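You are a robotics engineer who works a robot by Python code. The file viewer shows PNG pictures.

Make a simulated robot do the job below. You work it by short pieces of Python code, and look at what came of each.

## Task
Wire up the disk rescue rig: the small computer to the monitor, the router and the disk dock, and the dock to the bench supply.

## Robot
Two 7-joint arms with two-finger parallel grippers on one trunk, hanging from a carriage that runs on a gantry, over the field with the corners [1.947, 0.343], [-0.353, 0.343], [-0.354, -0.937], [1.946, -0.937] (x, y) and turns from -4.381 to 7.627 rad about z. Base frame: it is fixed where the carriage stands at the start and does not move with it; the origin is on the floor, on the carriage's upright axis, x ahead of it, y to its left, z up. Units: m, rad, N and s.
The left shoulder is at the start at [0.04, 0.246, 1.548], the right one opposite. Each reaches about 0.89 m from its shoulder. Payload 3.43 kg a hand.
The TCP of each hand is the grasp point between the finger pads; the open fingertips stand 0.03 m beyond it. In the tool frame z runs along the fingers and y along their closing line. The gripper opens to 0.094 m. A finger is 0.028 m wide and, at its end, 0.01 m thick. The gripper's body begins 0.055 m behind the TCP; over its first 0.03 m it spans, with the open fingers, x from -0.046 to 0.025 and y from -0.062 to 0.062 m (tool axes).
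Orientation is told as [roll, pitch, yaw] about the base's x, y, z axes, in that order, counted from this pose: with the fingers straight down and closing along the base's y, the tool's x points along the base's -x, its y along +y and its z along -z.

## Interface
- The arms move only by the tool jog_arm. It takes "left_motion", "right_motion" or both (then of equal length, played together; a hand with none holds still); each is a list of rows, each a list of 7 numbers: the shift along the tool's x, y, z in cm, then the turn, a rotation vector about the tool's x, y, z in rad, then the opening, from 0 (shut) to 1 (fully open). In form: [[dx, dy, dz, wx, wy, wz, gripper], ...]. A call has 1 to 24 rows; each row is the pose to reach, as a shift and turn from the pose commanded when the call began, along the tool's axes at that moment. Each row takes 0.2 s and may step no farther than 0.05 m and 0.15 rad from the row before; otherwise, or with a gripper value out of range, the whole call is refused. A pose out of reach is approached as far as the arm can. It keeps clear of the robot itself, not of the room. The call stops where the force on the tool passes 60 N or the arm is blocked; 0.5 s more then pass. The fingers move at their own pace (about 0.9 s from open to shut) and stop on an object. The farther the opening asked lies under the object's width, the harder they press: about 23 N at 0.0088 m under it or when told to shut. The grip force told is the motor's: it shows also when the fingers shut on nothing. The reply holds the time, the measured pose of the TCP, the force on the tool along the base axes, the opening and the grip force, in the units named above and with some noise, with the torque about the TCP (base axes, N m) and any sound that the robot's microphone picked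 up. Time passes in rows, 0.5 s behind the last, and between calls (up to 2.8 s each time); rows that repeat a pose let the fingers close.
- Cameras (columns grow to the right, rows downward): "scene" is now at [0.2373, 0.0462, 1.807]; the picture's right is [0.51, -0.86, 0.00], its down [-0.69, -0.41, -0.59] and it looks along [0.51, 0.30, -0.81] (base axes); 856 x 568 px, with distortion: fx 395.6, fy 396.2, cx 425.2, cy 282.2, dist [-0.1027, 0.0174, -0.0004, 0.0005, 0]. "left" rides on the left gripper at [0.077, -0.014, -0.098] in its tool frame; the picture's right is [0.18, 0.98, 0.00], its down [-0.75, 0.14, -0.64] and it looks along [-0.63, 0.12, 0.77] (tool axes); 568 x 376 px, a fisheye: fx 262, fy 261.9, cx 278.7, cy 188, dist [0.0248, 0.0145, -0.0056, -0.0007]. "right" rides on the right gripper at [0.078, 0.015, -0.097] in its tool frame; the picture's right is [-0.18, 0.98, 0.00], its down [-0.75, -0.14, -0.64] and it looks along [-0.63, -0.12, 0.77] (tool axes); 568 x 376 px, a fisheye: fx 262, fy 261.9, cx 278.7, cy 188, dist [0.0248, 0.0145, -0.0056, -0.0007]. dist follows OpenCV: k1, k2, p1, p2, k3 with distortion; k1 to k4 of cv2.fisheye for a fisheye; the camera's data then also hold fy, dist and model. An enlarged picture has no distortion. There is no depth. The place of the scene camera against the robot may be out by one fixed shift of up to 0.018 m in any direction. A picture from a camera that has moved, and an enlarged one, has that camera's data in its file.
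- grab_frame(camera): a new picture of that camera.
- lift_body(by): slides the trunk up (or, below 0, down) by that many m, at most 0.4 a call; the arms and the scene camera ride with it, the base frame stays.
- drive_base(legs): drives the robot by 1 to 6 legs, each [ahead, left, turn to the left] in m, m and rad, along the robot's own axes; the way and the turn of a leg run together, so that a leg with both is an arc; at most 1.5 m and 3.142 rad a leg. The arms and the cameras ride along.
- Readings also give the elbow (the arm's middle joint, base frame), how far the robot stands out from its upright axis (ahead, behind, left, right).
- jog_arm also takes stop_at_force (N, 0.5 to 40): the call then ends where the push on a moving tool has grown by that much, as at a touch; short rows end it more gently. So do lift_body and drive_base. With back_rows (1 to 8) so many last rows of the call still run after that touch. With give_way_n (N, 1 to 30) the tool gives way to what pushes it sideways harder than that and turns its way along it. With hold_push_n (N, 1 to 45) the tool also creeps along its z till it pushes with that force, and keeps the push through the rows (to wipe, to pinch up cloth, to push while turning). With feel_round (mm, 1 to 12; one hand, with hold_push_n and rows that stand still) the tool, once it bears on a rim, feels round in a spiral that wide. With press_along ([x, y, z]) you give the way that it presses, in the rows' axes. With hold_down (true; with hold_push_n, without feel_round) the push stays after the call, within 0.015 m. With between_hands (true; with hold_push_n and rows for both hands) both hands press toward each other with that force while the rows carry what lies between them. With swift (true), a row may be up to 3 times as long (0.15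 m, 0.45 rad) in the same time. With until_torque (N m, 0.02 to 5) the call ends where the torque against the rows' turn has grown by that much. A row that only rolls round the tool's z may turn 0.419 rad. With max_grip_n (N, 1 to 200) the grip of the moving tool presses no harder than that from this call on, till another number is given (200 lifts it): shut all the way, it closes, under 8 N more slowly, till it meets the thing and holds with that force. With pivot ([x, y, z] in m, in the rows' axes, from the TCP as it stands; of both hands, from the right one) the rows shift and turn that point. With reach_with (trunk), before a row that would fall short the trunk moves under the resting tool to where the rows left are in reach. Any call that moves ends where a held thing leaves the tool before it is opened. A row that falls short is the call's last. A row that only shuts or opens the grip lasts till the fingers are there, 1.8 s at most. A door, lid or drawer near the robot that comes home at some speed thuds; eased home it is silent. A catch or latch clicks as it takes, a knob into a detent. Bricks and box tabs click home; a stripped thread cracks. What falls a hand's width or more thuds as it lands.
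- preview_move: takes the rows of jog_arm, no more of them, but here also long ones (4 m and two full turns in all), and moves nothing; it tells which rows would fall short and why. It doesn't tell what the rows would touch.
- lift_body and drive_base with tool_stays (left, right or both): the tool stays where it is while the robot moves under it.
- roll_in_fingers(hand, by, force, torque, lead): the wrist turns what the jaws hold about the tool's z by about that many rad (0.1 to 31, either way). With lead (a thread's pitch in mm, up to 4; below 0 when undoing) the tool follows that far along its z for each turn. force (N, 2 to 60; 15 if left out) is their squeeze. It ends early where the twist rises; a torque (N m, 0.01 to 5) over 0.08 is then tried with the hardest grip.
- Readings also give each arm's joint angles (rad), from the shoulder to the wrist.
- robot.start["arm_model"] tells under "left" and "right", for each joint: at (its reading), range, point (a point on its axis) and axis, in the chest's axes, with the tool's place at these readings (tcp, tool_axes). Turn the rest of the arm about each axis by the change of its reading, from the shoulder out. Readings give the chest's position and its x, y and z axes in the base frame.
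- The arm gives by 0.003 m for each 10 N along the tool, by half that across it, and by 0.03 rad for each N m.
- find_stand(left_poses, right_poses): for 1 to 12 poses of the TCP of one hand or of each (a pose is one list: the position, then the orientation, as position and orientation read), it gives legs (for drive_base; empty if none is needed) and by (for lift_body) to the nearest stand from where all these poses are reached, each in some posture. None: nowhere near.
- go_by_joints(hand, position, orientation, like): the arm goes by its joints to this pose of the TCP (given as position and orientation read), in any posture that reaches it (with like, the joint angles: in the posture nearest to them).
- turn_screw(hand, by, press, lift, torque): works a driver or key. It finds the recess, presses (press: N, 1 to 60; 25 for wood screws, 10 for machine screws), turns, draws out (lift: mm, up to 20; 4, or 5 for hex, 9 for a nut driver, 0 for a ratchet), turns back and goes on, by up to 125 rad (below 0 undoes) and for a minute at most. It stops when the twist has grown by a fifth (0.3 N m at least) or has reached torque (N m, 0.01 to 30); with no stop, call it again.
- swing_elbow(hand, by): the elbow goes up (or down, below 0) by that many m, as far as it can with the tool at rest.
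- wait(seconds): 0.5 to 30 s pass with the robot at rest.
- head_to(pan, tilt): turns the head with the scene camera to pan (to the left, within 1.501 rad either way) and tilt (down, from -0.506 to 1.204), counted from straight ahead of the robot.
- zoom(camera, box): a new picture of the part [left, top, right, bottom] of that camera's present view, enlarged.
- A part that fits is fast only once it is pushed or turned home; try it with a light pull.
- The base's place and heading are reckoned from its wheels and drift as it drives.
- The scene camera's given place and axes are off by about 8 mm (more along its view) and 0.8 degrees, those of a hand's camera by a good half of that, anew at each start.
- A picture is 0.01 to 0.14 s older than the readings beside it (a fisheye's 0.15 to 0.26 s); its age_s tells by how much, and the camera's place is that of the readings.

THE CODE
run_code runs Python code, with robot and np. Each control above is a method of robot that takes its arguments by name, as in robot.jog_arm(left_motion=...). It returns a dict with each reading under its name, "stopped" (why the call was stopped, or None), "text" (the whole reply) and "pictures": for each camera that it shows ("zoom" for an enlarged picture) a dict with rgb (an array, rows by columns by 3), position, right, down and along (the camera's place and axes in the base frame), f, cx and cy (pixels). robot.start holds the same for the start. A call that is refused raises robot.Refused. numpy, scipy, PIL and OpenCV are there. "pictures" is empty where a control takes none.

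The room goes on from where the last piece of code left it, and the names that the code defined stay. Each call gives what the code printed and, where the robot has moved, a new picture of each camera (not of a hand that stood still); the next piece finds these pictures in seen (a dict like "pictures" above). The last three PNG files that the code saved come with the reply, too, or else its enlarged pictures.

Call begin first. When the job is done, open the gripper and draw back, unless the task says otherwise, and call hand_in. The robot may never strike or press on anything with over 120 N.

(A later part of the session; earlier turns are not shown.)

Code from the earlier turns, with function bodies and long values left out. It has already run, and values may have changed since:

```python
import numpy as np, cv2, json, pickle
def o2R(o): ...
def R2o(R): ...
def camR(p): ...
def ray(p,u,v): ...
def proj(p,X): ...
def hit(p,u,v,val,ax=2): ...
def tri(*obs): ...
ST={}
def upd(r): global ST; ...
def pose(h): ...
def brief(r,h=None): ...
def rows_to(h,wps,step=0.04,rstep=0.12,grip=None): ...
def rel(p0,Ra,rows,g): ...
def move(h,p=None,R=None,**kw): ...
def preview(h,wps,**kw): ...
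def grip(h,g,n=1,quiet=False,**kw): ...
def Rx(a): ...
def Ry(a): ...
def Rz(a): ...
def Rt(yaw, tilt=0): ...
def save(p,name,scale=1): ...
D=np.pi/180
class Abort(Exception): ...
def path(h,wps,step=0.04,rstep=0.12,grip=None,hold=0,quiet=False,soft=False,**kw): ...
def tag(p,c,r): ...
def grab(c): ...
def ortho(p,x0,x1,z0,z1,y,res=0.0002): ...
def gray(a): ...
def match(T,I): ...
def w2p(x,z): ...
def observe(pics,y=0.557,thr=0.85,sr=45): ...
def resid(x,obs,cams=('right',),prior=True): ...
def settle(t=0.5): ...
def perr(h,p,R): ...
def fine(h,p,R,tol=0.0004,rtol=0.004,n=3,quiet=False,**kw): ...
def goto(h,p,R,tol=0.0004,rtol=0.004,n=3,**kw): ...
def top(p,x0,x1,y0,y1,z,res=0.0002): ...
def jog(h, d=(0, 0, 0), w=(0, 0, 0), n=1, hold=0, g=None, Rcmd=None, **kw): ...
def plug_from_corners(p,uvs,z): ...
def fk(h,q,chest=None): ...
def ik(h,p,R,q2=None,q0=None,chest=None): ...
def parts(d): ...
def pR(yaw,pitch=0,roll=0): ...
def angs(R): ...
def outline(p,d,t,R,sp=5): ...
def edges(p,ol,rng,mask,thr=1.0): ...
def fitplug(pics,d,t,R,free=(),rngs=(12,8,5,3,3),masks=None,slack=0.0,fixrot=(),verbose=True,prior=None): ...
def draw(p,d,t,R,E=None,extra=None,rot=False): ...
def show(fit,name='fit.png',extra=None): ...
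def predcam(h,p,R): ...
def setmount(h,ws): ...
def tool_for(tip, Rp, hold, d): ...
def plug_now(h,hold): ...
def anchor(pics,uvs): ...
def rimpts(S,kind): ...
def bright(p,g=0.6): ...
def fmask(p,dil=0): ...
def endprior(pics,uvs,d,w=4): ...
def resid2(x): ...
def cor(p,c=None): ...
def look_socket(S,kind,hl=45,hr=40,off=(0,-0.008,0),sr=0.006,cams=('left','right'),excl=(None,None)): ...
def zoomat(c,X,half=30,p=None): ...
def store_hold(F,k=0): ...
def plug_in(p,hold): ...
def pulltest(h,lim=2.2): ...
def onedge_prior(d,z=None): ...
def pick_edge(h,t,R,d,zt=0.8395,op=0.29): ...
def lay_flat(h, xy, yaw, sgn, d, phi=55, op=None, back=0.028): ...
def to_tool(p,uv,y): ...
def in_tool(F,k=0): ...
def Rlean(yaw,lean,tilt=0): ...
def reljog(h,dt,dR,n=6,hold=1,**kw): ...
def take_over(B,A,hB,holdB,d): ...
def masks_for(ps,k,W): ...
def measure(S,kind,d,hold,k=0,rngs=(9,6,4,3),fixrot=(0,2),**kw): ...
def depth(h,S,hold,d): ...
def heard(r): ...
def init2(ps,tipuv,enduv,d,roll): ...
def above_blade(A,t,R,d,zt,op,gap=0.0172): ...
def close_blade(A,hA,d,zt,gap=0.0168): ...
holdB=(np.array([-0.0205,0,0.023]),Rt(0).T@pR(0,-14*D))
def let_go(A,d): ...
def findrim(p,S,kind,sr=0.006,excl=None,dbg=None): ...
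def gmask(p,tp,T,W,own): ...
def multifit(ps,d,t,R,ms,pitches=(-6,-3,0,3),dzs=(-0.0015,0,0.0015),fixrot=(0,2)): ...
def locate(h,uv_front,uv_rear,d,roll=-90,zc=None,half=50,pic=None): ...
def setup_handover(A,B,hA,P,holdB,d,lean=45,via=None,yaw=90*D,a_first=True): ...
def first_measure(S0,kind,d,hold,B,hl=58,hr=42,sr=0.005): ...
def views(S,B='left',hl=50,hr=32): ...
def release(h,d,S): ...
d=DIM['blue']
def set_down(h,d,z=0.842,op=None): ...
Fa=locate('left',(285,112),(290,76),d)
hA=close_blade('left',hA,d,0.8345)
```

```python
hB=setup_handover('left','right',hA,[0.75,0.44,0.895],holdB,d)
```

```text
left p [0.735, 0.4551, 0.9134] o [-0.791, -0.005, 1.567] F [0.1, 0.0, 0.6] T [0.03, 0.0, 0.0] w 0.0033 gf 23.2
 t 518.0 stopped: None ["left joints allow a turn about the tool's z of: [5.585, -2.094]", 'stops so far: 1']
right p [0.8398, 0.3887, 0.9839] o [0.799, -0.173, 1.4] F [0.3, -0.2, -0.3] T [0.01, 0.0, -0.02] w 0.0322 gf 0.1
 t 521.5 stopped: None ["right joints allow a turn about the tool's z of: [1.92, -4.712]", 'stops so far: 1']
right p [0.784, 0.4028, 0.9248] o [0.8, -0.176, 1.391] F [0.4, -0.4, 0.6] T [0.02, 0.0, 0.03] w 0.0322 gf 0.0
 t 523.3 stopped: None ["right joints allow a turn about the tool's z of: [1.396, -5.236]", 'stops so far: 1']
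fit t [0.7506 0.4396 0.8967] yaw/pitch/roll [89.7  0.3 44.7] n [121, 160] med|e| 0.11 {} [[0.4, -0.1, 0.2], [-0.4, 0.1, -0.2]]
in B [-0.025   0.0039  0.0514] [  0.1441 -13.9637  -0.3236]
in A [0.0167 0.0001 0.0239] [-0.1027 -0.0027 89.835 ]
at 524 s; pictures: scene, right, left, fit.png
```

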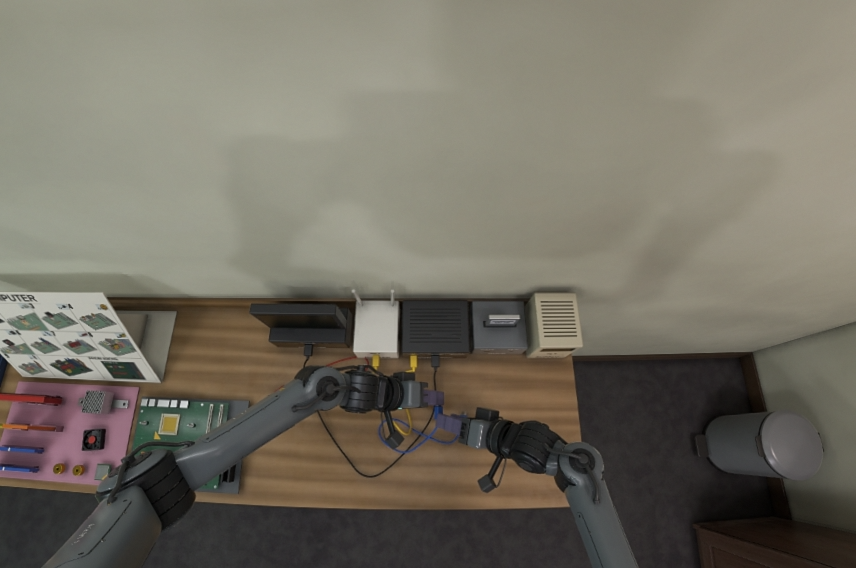

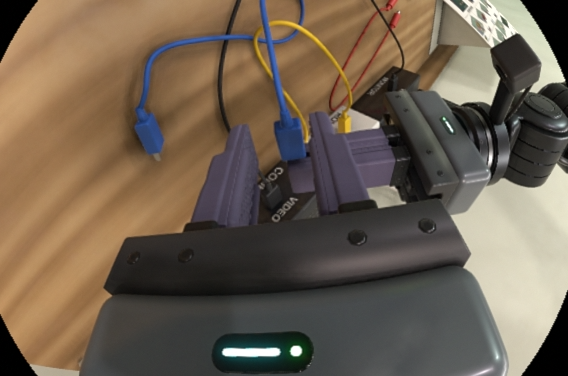

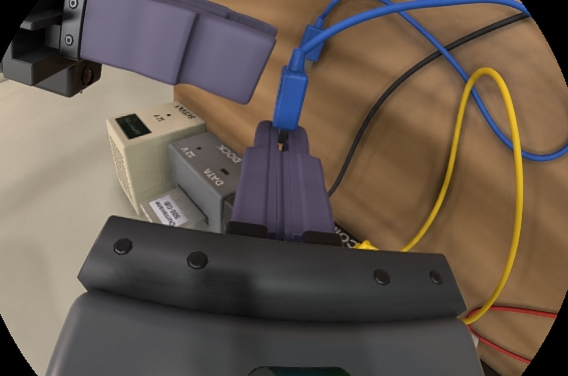

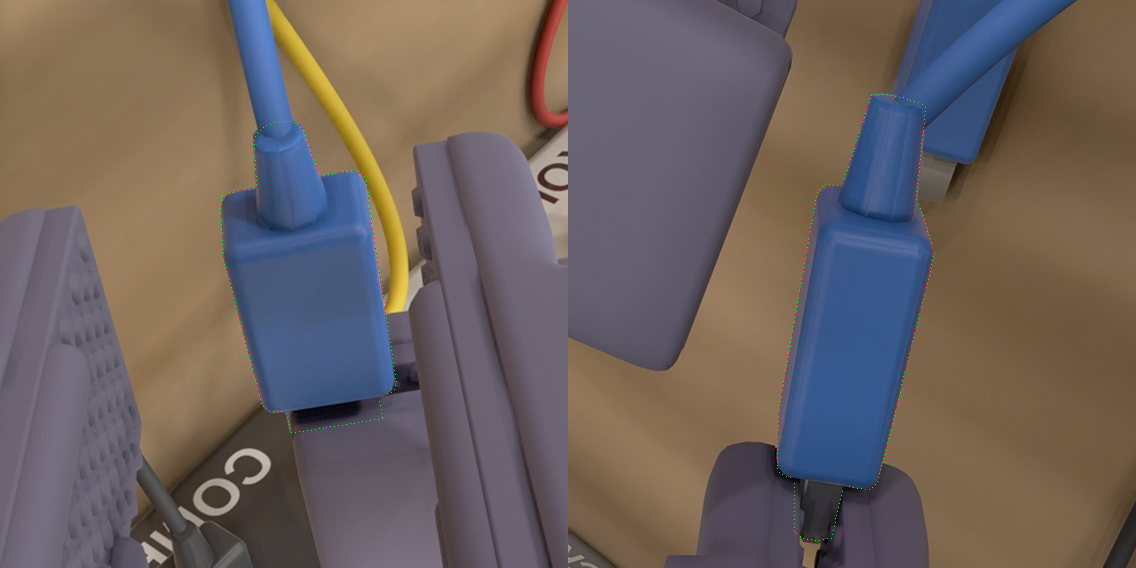

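```python
take_over('right','left',hB,holdB,d)
let_go('left',d)
SD=np.array([0.7965,0.5605,0.840])
hold=(np.array([-0.021,0,0.0235]),Rt(0).T@pR(0,-14*D))
path('left',[([0.66,0.45,0.95],Rt(50*D,25*D)),([0.672,0.452,0.908],Rt(32*D,29*D))],grip=1.0,hold=1)
p,Rr=tool_for(SD-[0,0.014,0],pR(90*D),hold,d)
path('right',[([0.795,0.46,0.885],Rr),(p-[0,0.015,0],Rr),(p,Rr)],step=0.02,rstep=0.08,hold=1); fine('right',p,Rr,n=1)
S,off,F,hold=first_measure(SD,'DATA',d,hold,'right')
```

```text
right p [0.7615, 0.4161, 0.9108] o [0.792, -0.177, 1.395] F [0.5, -0.7, 0.6] T [0.02, 0.01, -0.04] w 0.0322 gf 0.0
 t 525.9 stopped: None ["right joints allow a turn about the tool's z of: [1.222, -5.236]", 'stops so far: 1']
right p [0.7627, 0.4162, 0.9106] o [0.791, -0.18, 1.393] F [1.9, -0.8, 0.0] T [-0.01, -0.04, -0.02] w 0.016 gf 23.0
 t 527.4 stopped: None ["right joints allow a turn about the tool's z of: [1.222, -5.236]", 'stops so far: 1']
left p [0.7345, 0.4553, 0.9139] o [-0.79, -0.003, 1.565] F [-2.3, 0.6, 2.4] T [-0.02, 0.01, -0.02] w 0.0033 gf 23.3
 t 527.4 stopped: None ["right joints allow a turn about the tool's z of: [1.222, -5.236]", 'stops so far: 1']
left p [0.7346, 0.4552, 0.9139] o [-0.79, -0.003, 1.565] F [-0.3, -0.1, 0.0] T [-0.03, -0.01, -0.01] w 0.0184 gf 0.0
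 t 528.6 stopped: None ["left joints allow a turn about the tool's z of: [5.585, -2.094]", 'stops so far: 1']
left p [0.6912, 0.4626, 0.955] o [-0.79, -0.005, 1.567] F [0.8, -0.3, 0.2] T [0.0, 0.0, 0.02] w 0.0184 gf 0.1
right p [0.7624, 0.4166, 0.9106] o [0.794, -0.182, 1.393] F [-0.6, -0.1, 0.4] T [0.03, 0.01, 0.0] w 0.016 gf 22.8
 t 530.2 stopped: None ["left joints allow a turn about the tool's z of: [5.585, -1.92]", 'stops so far: 1']
left p [0.6698, 0.4522, 0.9097] o [-0.002, -0.505, 0.555] F [1.0, 0.1, -0.2] T [-0.01, 0.0, 0.0] w 0.0941 gf 0.3
 t 533.0 stopped: None ["left joints allow a turn about the tool's z of: [4.538, -3.665]", 'stops so far: 1']
right p [0.7943, 0.5105, 0.8595] o [0.003, -0.247, 1.565] F [-0.7, 0.5, 0.5] T [-0.01, -0.01, -0.01] w 0.016 gf 23.1
 t 536.2 stopped: None ["right joints allow a turn about the tool's z of: [1.047, -5.934]", 'stops so far: 1']
right p [0.7971, 0.5123, 0.8561] o [-0.008, -0.237, 1.576] F [0.3, 0.8, 0.0] T [0.03, 0.0, 0.01] w 0.016 gf 22.8
 t 537.7 stopped: None ['stops so far: 1']
socket [0.7976 0.5602 0.8407] [0.0007, 0.0007] [0.85, 0.89]
best 570 [0.7959 0.5343 0.8395] [90.2 -1.3 -0.4]
hold [-0.0174  0.0006  0.0221] [  0.0017 -15.0309   0.0005] tip-S [ -1.7894 -16.7689  -1.4206]
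at 538 s; pictures: scene, right, left, rim.png, fit.png
```

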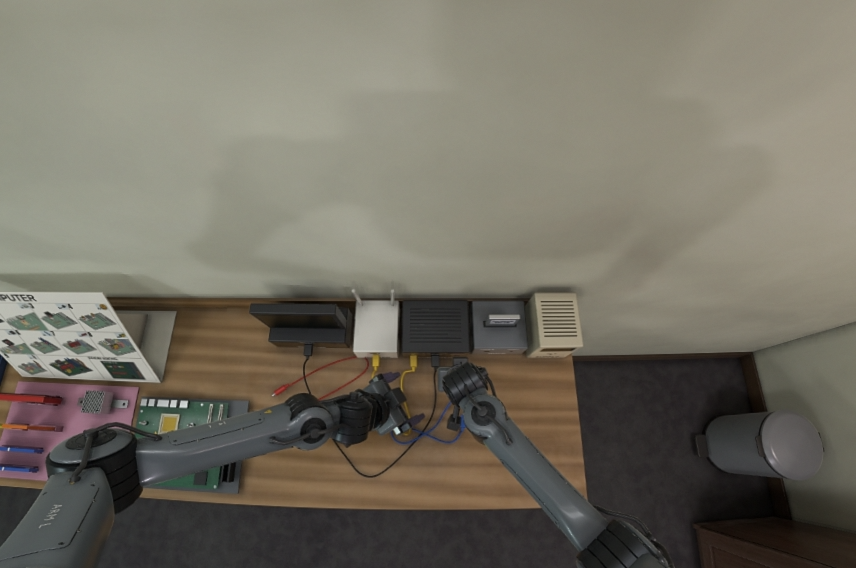

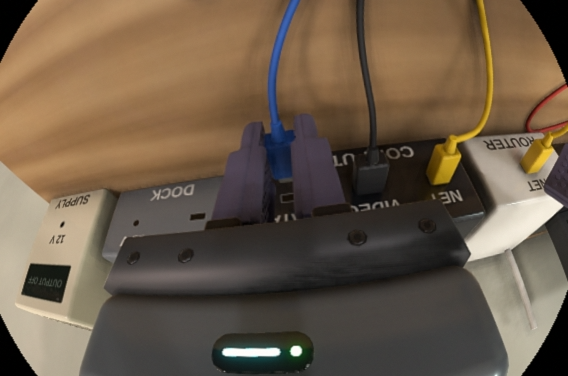

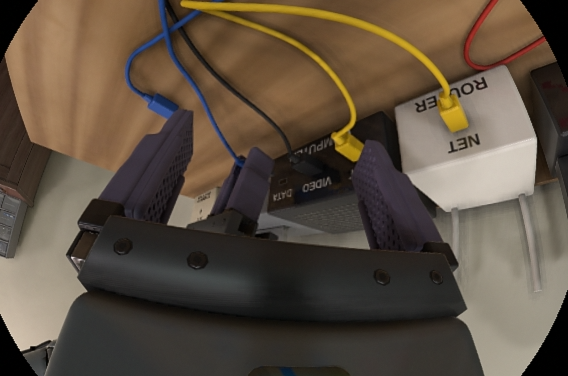

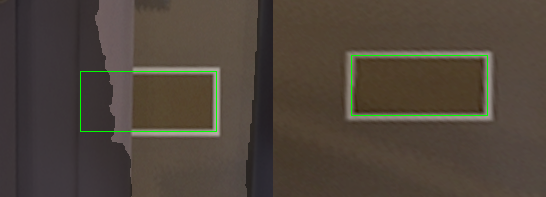

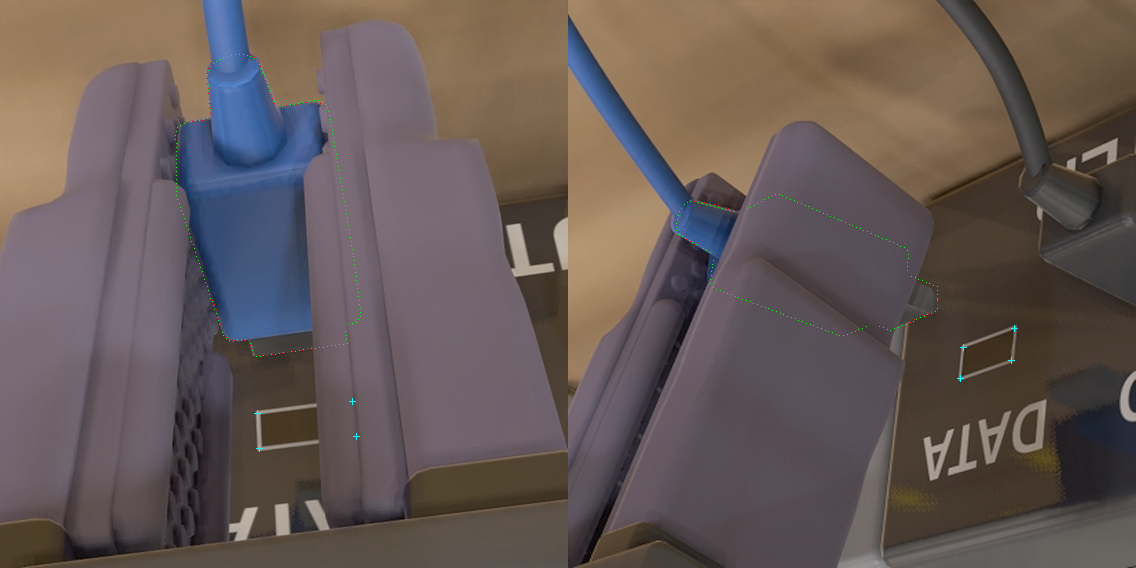

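```python
r=jog('right',(0.0018,0.007,0.0008),w=(0.021,0.005,-0.003),n=3,hold=1); settle()
S,off,F=measure(S,'DATA',d,hold,sr=0.003,hl=58,hr=38,off=(0,-0.024,0),rngs=(6,5,4,3),fixrot=(0,1,2),cams=('right','left'))
```

```text
socket [0.7984 0.5611 0.8404] [0.0005, 0.0005] [0.84, 0.9]
tip-S (held model) [  1.99 -11.58   0.18] angles [90.3 -0.   0.3]
fit t [0.8004 0.5408 0.8402] yaw/pitch/roll [90.3  0.   0.3] n [67, 39] med|e| 0.47 {} 
tip-S (refit) [  2.   -11.09  -0.21]
at 539 s; pictures: scene, right, rim.png, meas.png
```

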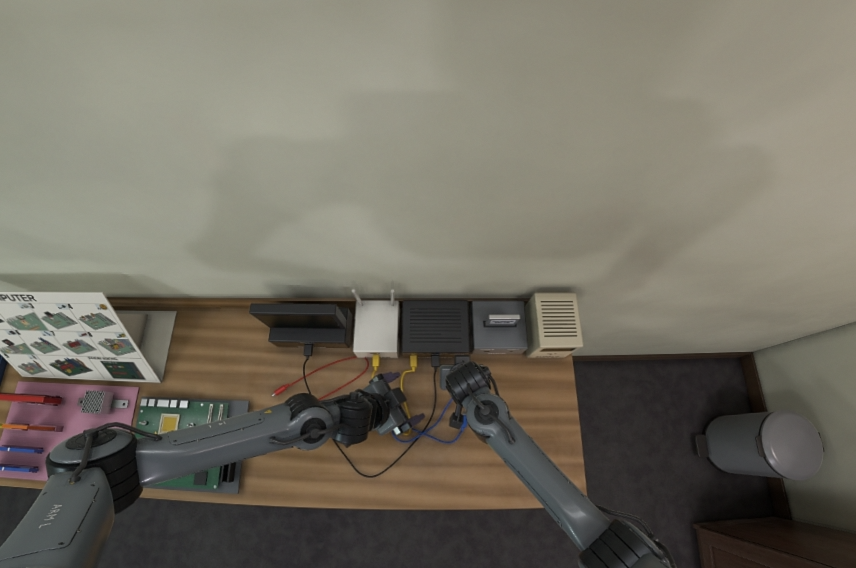

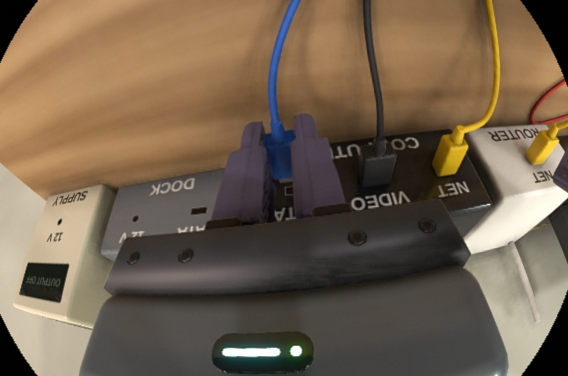

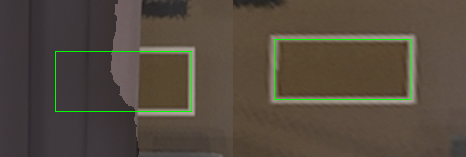

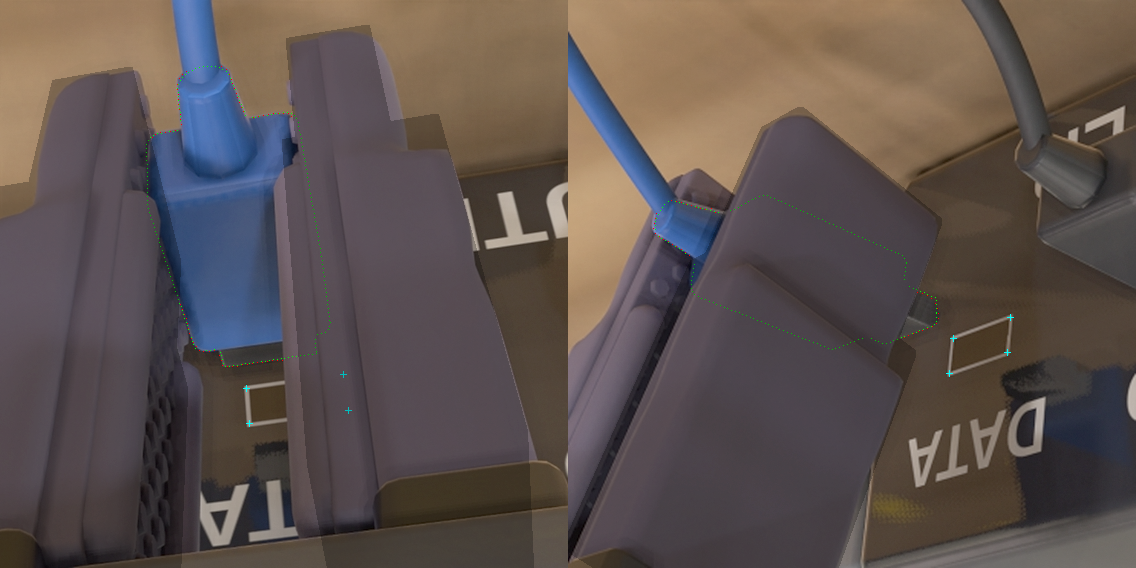

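```python
r=jog('right',(-0.0015,0.003,0.0002),n=3,hold=1); settle()
S,off,F=measure(S,'DATA',d,hold,sr=0.003,hl=58,hr=38,off=(0,-0.022,0),rngs=(6,5,4,3),fixrot=(0,1,2),cams=('right','left'))
```

```text
socket [0.798  0.5608 0.8409] [0.0001, 0.0001] [0.84, 0.87]
tip-S (held model) [-0.32 -7.7  -0.42] angles [90.1 -0.   0.2]
fit t [0.7977 0.544  0.8405] yaw/pitch/roll [90.1  0.   0.2] n [68, 40] med|e| 0.45 {} 
tip-S (refit) [-0.32 -7.66 -0.42]
at 541 s; pictures: scene, right, rim.png, meas.png
```

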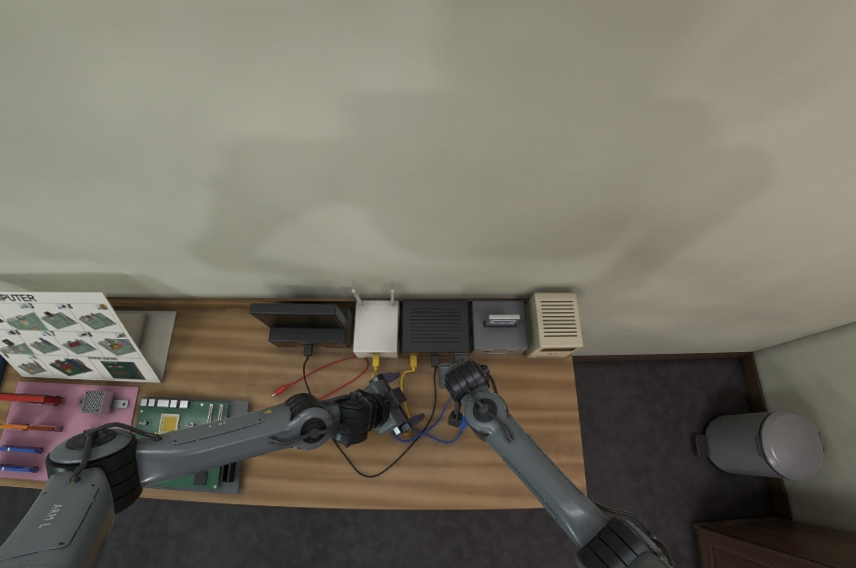

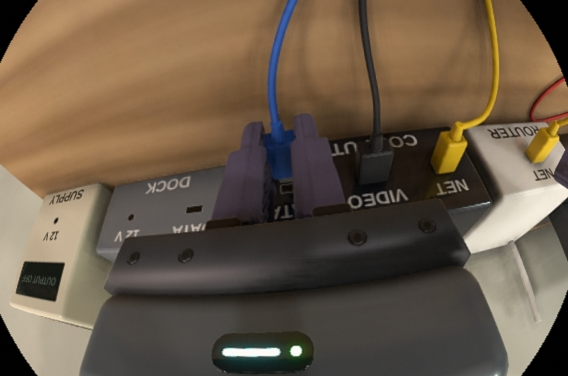

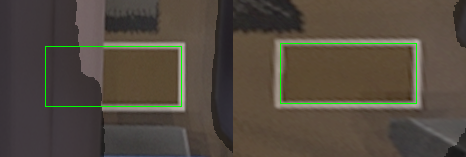

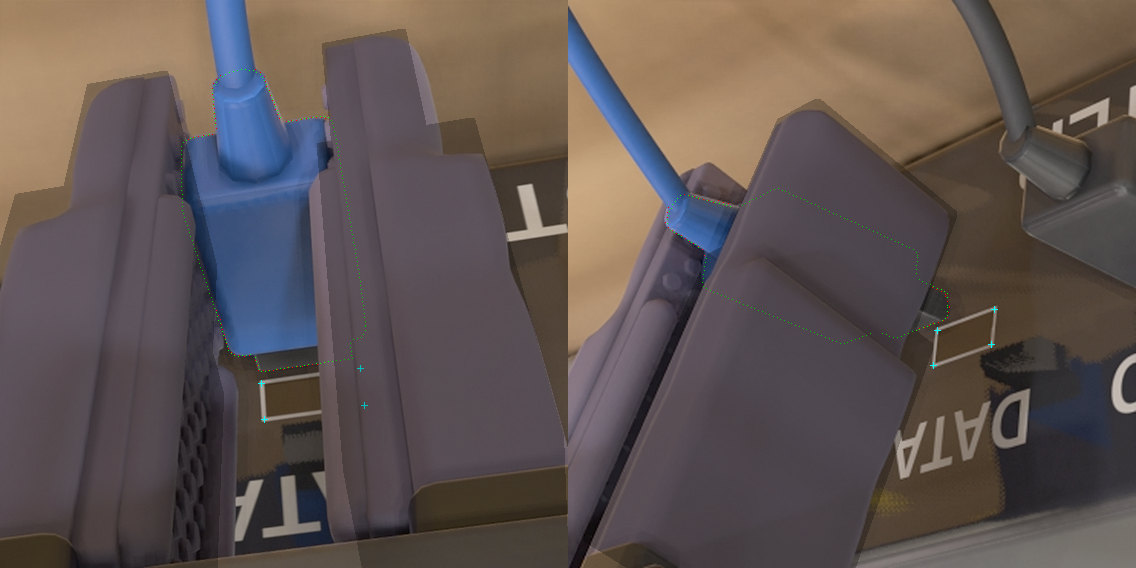

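```python
r=jog('right',(0,0.022,0.0002),n=24,stop_at_force=7); brief(r,'right'); o=depth('right',S,hold,d)
if o[1]+d['bl']>3:
    r=jog('right',(0,0.017,0),n=21,stop_at_force=21); brief(r,'right'); depth('right',S,hold,d)
views(S,'right')
```

```text
right p [0.7986, 0.5329, 0.8572] o [0.003, -0.257, 1.573] F [-0.4, -2.6, 0.3] T [-0.06, -0.01, -0.03] w 0.016 gf 23.0
 t 544.7 stopped: stopped in row 19 (right hand): the force on the tool changed by as much as was asked; the commanded pose now lies on the row's line, as far along as the tool got ["right joints allow a turn about the tool's z of: [1.047, -5.934]", 'stops so far: 1', "stopped in row 19 (right hand): the force on the tool changed by as much as was asked; the commanded pose now lies on the row's line, as far along as the tool got"]
front face - S [-0.1 -5.5 -0.7] tip depth 3.7
right p [0.7988, 0.5401, 0.8566] o [0.0, -0.242, 1.574] F [1.5, -5.2, -0.2] T [-0.17, 0.0, -0.01] w 0.016 gf 23.0
 t 549.8 stopped: stopped in row 21 (right hand): the force on the tool changed by as much as was asked; the commanded pose now lies on the row's line, as far along as the tool got ["right joints allow a turn about the tool's z of: [1.047, -5.934]", 'heard: snap', 'stops so far: 1', "stopped in row 21 (right hand): the force on the tool changed by as much as was asked; the commanded pose now lies on the row's line, as far along as the tool got"]
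front face - S [ 0.1  1.5 -1.6] tip depth 10.7
at 550 s; pictures: scene, right, b.png
```

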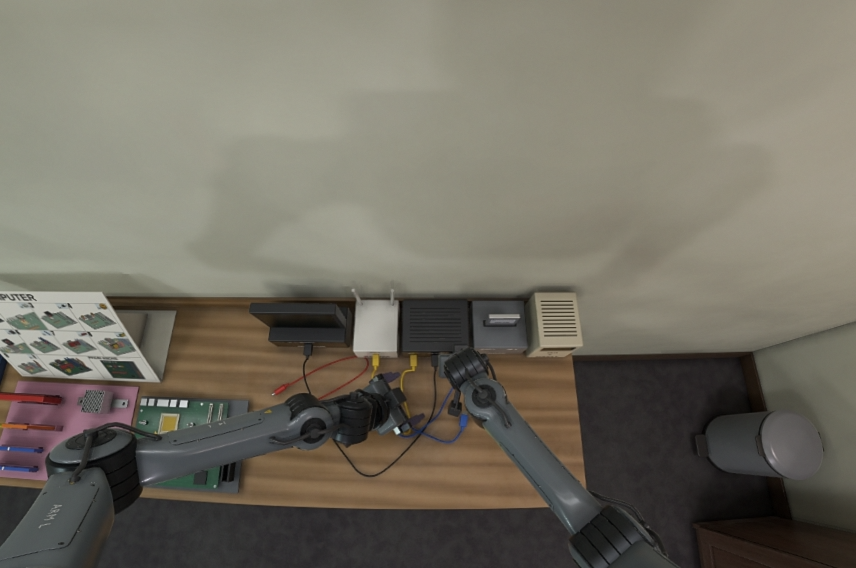

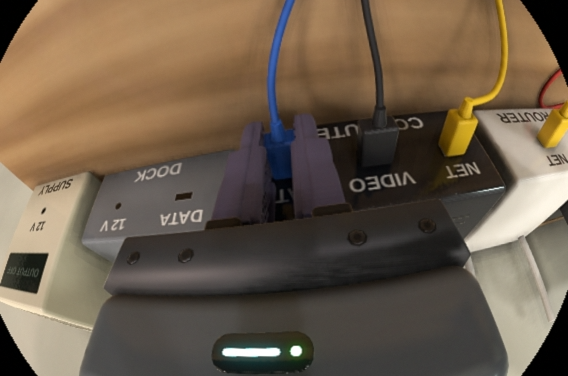

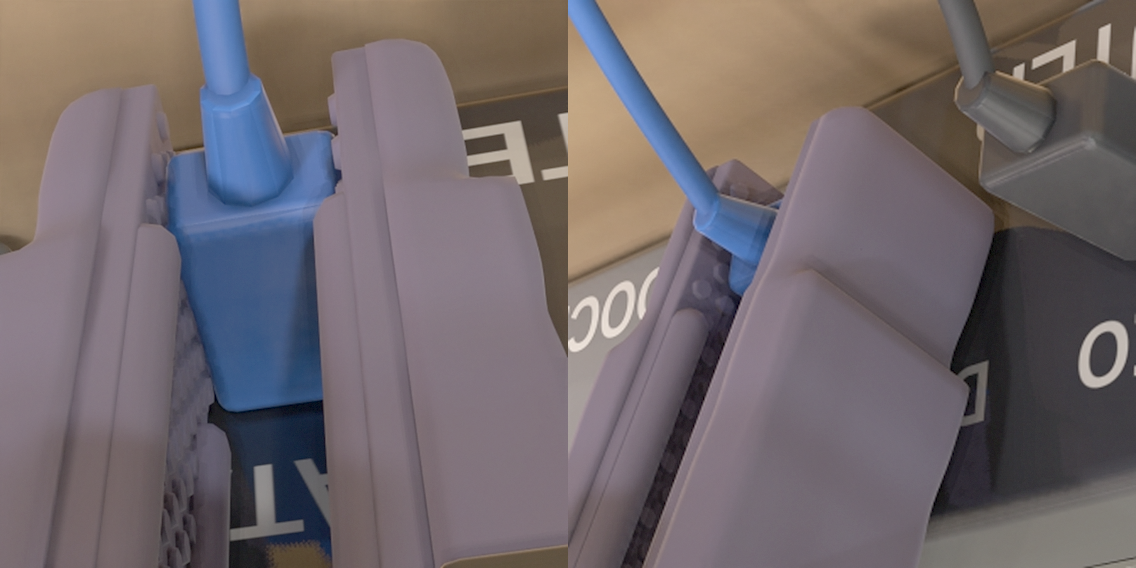

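```python
release('right',d,S)
ps=[cor(zoomat('right',S-[0,0.018,0],half=55)),cor(zoomat('left',S-[0,0.018,0],half=34))]
F=fitplug(ps,d,S,pR(90*D),rngs=(12,8,5,3),slack=0.0006); print((F[0]-S)*1000); show(F)
```

```text
pull [0.7987, 0.5399, 0.8564] [2.3, -1.0, 0.2] []
  pull [0.7985, 0.5397, 0.8564] [2.1, 3.8, -1.9] []
right p [0.7985, 0.5397, 0.8564] o [-0.002, -0.25, 1.571] F [3.8, -2.3, 0.1] T [-0.21, -0.03, -0.03] w 0.016 gf 22.8
 t 552.9 stopped: None ["right joints allow a turn about the tool's z of: [1.047, -5.934]", 'stops so far: 1']
right p [0.7972, 0.5405, 0.8581] o [-0.001, -0.261, 1.57] F [-0.7, -1.0, 0.0] T [-0.01, -0.06, 0.01] w 0.0259 gf 0.1
 t 553.9 stopped: None ["right joints allow a turn about the tool's z of: [1.047, -5.934]", 'stops so far: 1']
right p [0.7959, 0.5329, 0.9021] o [-0.001, -0.261, 1.57] F [0.5, 1.0, -0.2] T [-0.02, 0.02, 0.01] w 0.0259 gf 0.2
 t 555.7 stopped: None ["right joints allow a turn about the tool's z of: [1.222, -5.934]", 'stops so far: 1']
fit t [0.798  0.5622 0.8397] yaw/pitch/roll [89.9  1.   0.5] n [117, 118] med|e| 0.34 {} [[0.2, 0.2, 0.4], [-0.2, -0.2, -0.4]]
[-0.0432  1.3467 -1.2787]
at 556 s; pictures: scene, right, b.png, fit.png
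```

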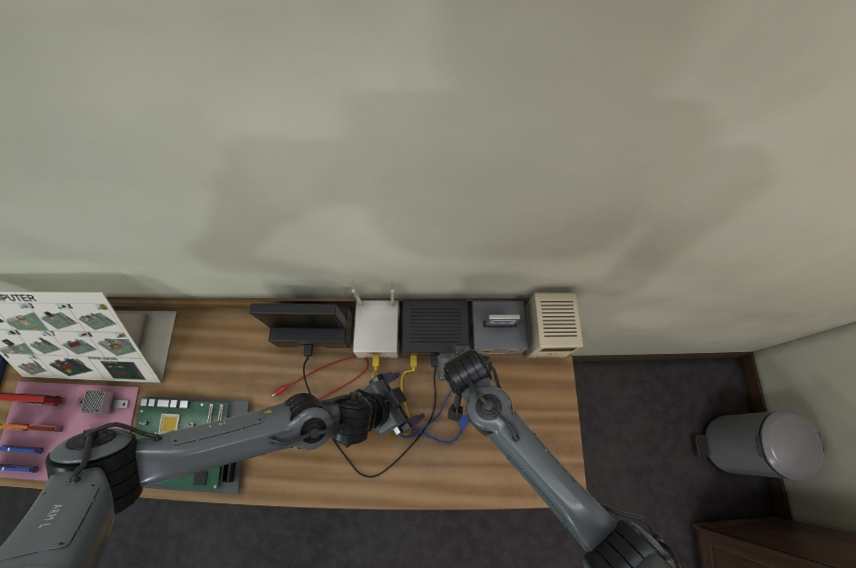

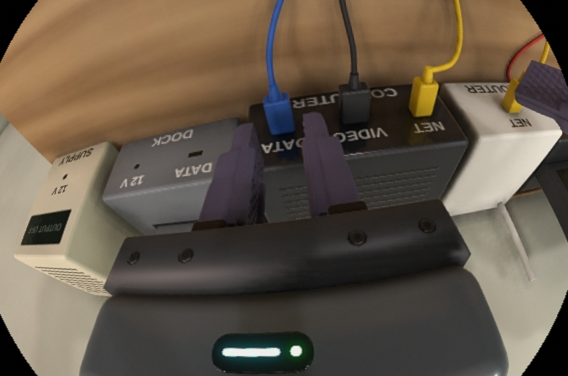

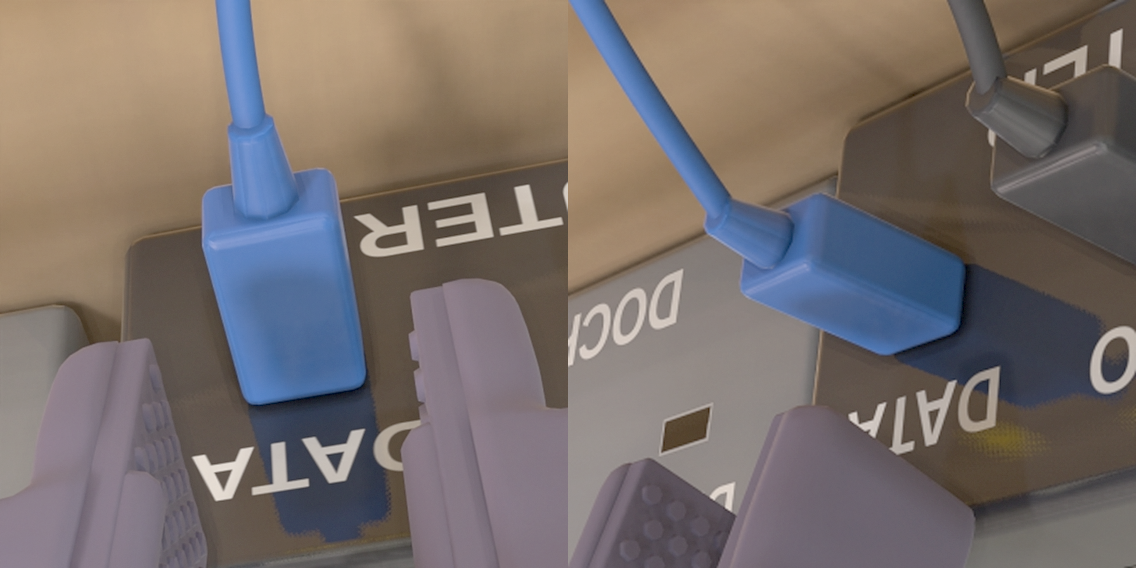

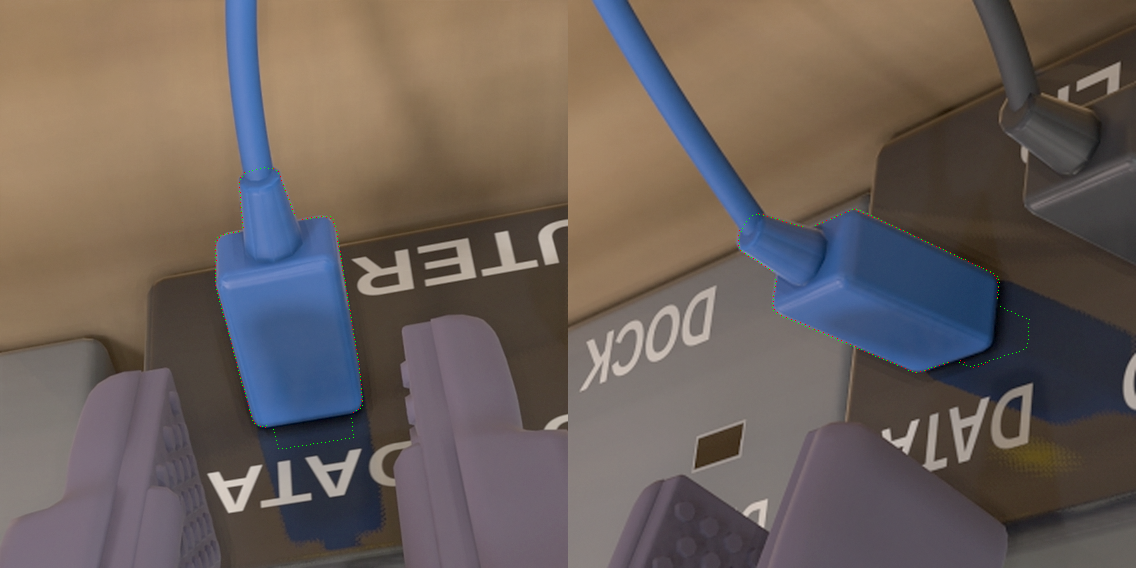

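```python
print('dock DATA',hit(ps[1],719-568+568-568+0,444,0.840) if False else hit(ps[1],719-568,444,0.840))
move('left',[0.64,0.42,0.92],Rt(15*D,25*D))
path('right',[([0.81,0.49,0.93],None),([0.815,0.425,0.895],Rt(80*D,0))],grip=0.7); settle()
X=np.array([0.812,0.412,0.808])
zr=cor(zoomat('right',X,half=52)); zl=cor(zoomat('left',X,half=30)); save(np.hstack([bright(zl,0.8),bright(zr,0.8)]),'b.png')
```

```text
dock DATA [0.8702 0.5718 0.84  ]
left p [0.6395, 0.4197, 0.9211] o [-0.002, -0.433, 0.264] F [0.3, 0.5, -0.4] T [0.0, -0.02, 0.02] w 0.0941 gf 0.0
 t 557.2 stopped: None ["left joints allow a turn about the tool's z of: [4.189, -3.84]", 'stops so far: 1']
right p [0.8169, 0.4208, 0.8977] o [-0.002, -0.001, 1.397] F [-0.3, -0.6, -0.4] T [0.02, 0.02, 0.0] w 0.0661 gf 0.1
 t 558.7 stopped: None ["right joints allow a turn about the tool's z of: [1.396, -6.109]", 'stops so far: 1']
at 559 s; pictures: scene, right, left, b.png
```

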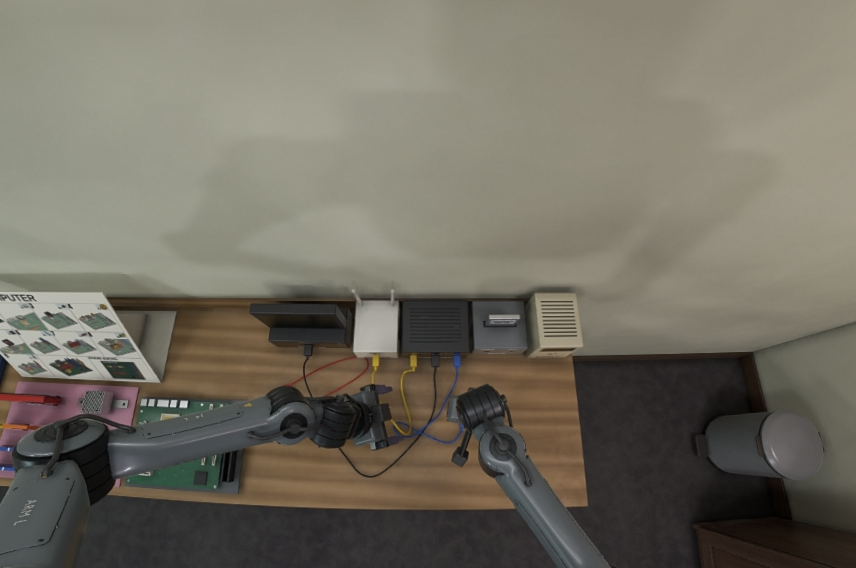

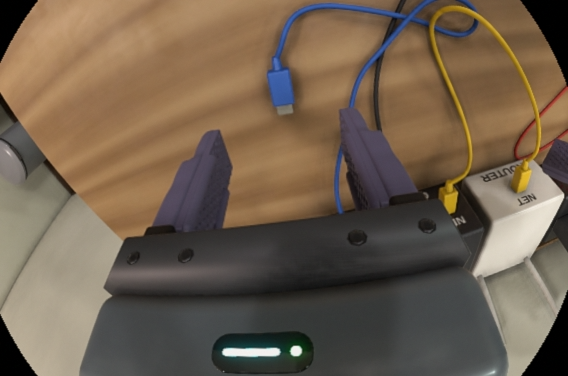

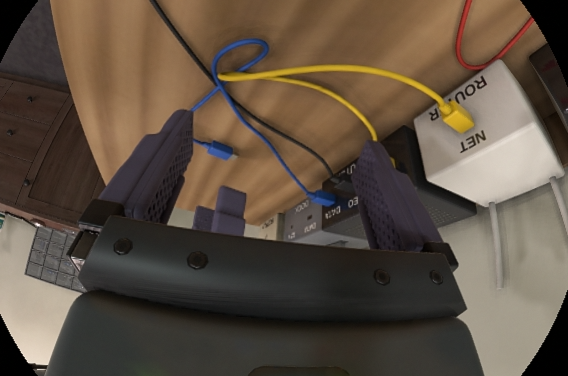

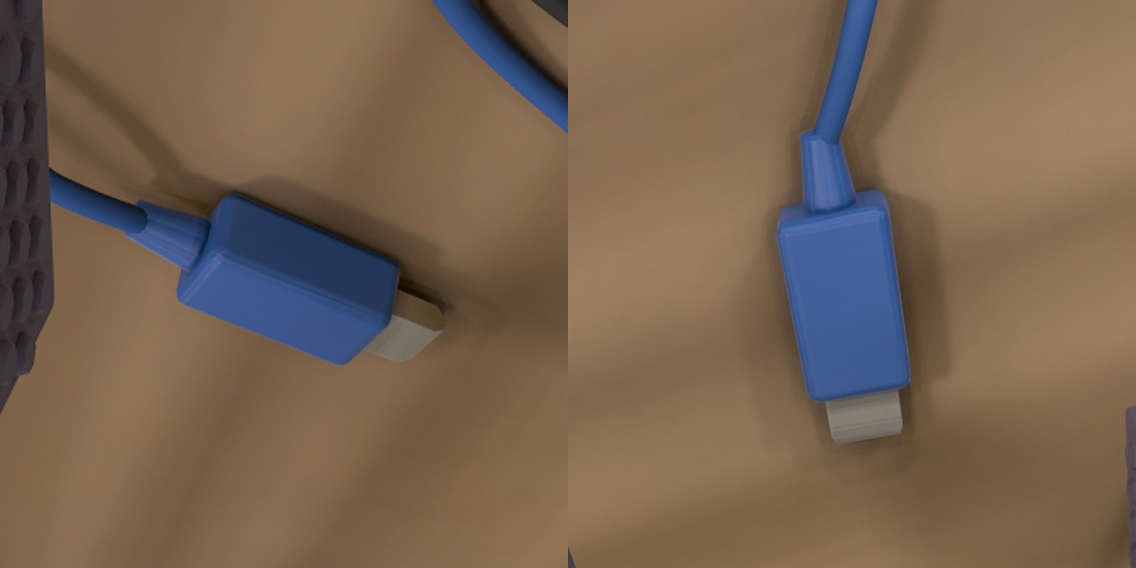

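```python
c1,y1=init2([zl,zr],[(380,335),(862-568,396)],[(134,217),(820-568,136)],d,0)
F=fitplug([zl,zr],d,[c1[0],c1[1],0.8058],pR(y1,0,0),rngs=(18,12,8,5,3,3),slack=0.0006); show(F)
t,R=F[:2]; yaw=angs(R)[0]*D; tl=7*D
Rg=Rt(yaw,tl); hold=(np.array([-0.0195,0,0.0287]),Rg.T@pR(yaw,angs(R)[1]*D))
g=np.array([t[0],t[1],0.8058])-Rg@hold[0]; print(g)
goto('right',g+[0,0,0.025],Rg,grip=0.36,n=1,hold=2)
goto('right',g+[0,0,0.004],Rg,n=1,step=0.008)
z=cor(zoomat('right',t-R[:,0]*0.016,half=58))
F2=fitplug([z],d,t,R,rngs=(18,12,8,5,3),fixrot=(0,1),prior=lambda t_,R_: np.array([(t_[2]-0.8058)*1500])); show(F2,'f2.png')
h2=store_hold(F2); print(h2[0],angs(Rt(0)@h2[1]))
```

```text
[0.8151 0.4258 0.8086] [0.0001, 0.0001] [0.808  0.3881 0.8058] [0.0003, 0.0003]
fit t [0.8152 0.4243 0.8057] yaw/pitch/roll [79.2  0.1  0.6] n [152, 152] med|e| 0.44 {} [[-0.1, 0.1, -0.1], [0.1, -0.1, 0.1]]
[0.8109 0.4019 0.8319]
right p [0.8119, 0.4015, 0.8565] o [-0.004, -0.124, 1.384] F [-1.1, 0.5, 0.2] T [-0.01, 0.0, -0.02] w 0.0339 gf 0.1
 t 561.6 stopped: None ['stops so far: 1']
right p [0.811, 0.4029, 0.8353] o [-0.004, -0.123, 1.385] F [0.5, 0.7, -1.1] T [0.04, 0.01, -0.02] w 0.0339 gf 0.1
 t 564.2 stopped: None ['stops so far: 1']
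fit t [0.8164 0.4245 0.8054] yaw/pitch/roll [79.   0.1  0.6] n [160] med|e| 0.48 {} 
[-0.0182 -0.0009  0.0321] [-0.2572 -7.0316  0.7357]
at 564 s; pictures: scene, right, fit.png, f2.png
```

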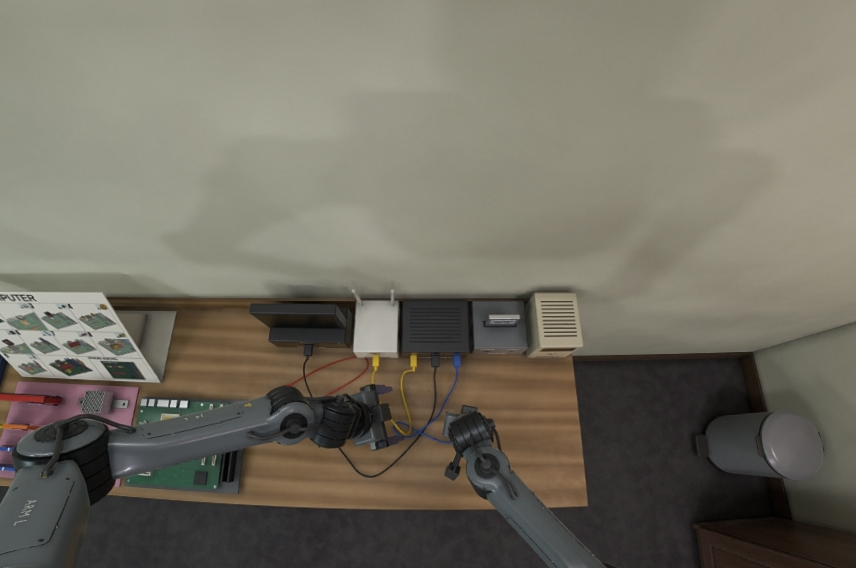

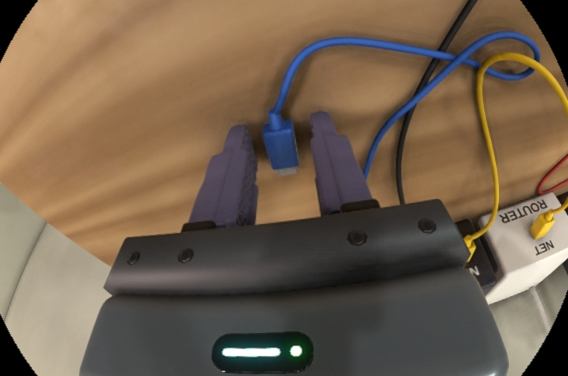

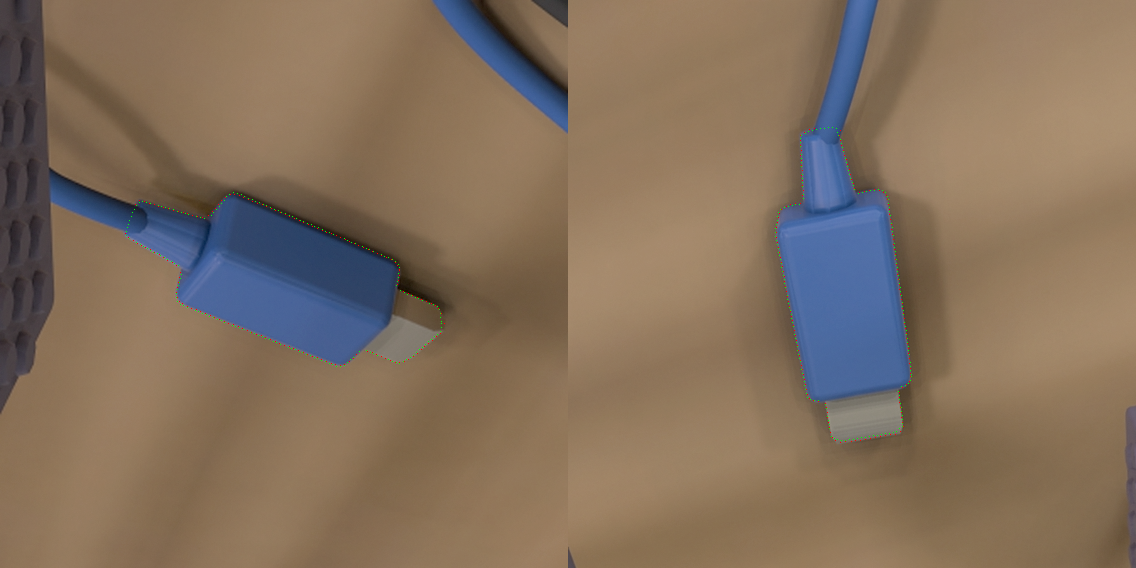

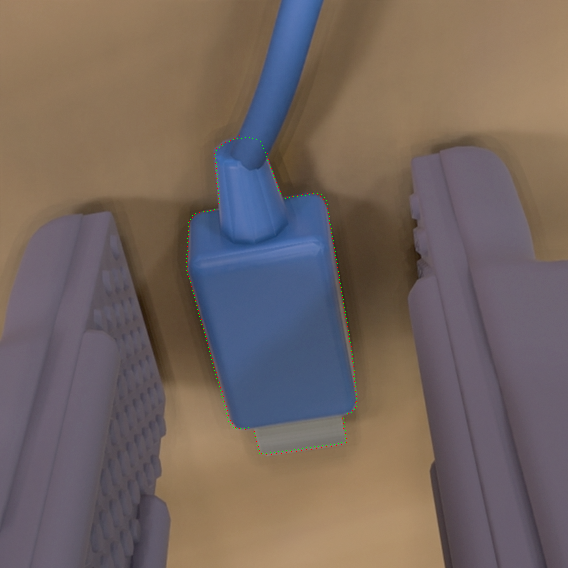

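```python
r=reljog('right',np.array([0.001,-0.0009,0]),np.eye(3),n=1)
r=jog('right',(0,0,-0.008),n=8,stop_at_force=2.5); brief(r,'right')
r=jog('right',(0,0,0.0005),hold=1)
r=grip('right',0.0,n=2)
if abs(r['right_width']-0.0165)>0.002: raise Abort('width')
r=jog('right',(0,0,0.04),n=4,hold=1); brief(r,'right')
SD2=np.array([0.8702,0.5715,0.840])
hold=(np.array([-0.0195,0,0.0285]),Rt(0).T@pR(0,-7*D))
p,Rr=tool_for(SD2-[0,0.014,0],pR(90*D),hold,d)
path('right',[([0.86,0.47,0.88],Rr),(p-[0,0.015,0],Rr),(p,Rr)],step=0.02,rstep=0.08,hold=1); fine('right',p,Rr,n=1)
path('left',[([0.745,0.46,0.91],Rt(32*D,29*D))],grip=1.0,hold=1); settle()
S,off,F,hold=first_measure(SD2,'DATAg',d,hold,'right')
```

```text
right p [0.8109, 0.4023, 0.8318] o [-0.004, -0.123, 1.385] F [0.0, -0.5, -0.4] T [-0.02, 0.03, 0.02] w 0.0339 gf 0.0
 t 566.5 stopped: stopped in row 7 (right hand): the force on the tool changed by as much as was asked; the commanded pose now lies on the row's line, as far along as the tool got ["right joints allow a turn about the tool's z of: [1.047, -6.109]", 'stops so far: 1', "stopped in row 7 (right hand): the force on the tool changed by as much as was asked; the commanded pose now lies on the row's line, as far along as the tool got"]
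right p [0.8113, 0.4027, 0.8318] o [-0.004, -0.123, 1.385] F [-0.3, 0.3, -0.1] T [0.02, 0.02, 0.01] w 0.0159 gf 23.1
 t 568.0 stopped: None ["right joints allow a turn about the tool's z of: [1.047, -6.109]", 'stops so far: 1']
right p [0.8109, 0.403, 0.8711] o [-0.004, -0.123, 1.385] F [-0.2, 1.1, 0.2] T [0.04, -0.02, 0.01] w 0.0159 gf 23.3
 t 569.4 stopped: None ["right joints allow a turn about the tool's z of: [1.222, -6.283]", 'stops so far: 1']
right p [0.8684, 0.526, 0.8661] o [-0.003, -0.125, 1.569] F [-0.2, 0.2, -0.6] T [-0.01, -0.01, -0.01] w 0.0159 gf 23.0
 t 571.7 stopped: None ["right joints allow a turn about the tool's z of: [1.222, -5.76]", 'stops so far: 1']
right p [0.8716, 0.5246, 0.8671] o [0.005, -0.113, 1.568] F [-0.2, 0.7, -1.0] T [0.0, -0.01, 0.04] w 0.0159 gf 23.3
 t 573.4 stopped: None ['stops so far: 1']
left p [0.7472, 0.4595, 0.9083] o [0.0, -0.507, 0.554] F [0.5, 0.6, 0.2] T [-0.03, 0.0, 0.0] w 0.0941 gf 0.1
 t 574.7 stopped: None ["left joints allow a turn about the tool's z of: [4.712, -3.316]", 'stops so far: 1']
socket [0.8709 0.5705 0.8407] [0.0001, 0.0001] [0.92, 0.91]
best 592 [0.871  0.5446 0.8408] [89.9 -1.7  0.3]
hold [-0.017   0.0006  0.028 ] [ 0.0039 -8.221   0.0005] tip-S [  0.0978 -16.7655  -0.0895]
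at 575 s; pictures: scene, right, left, rim.png, fit.png
```

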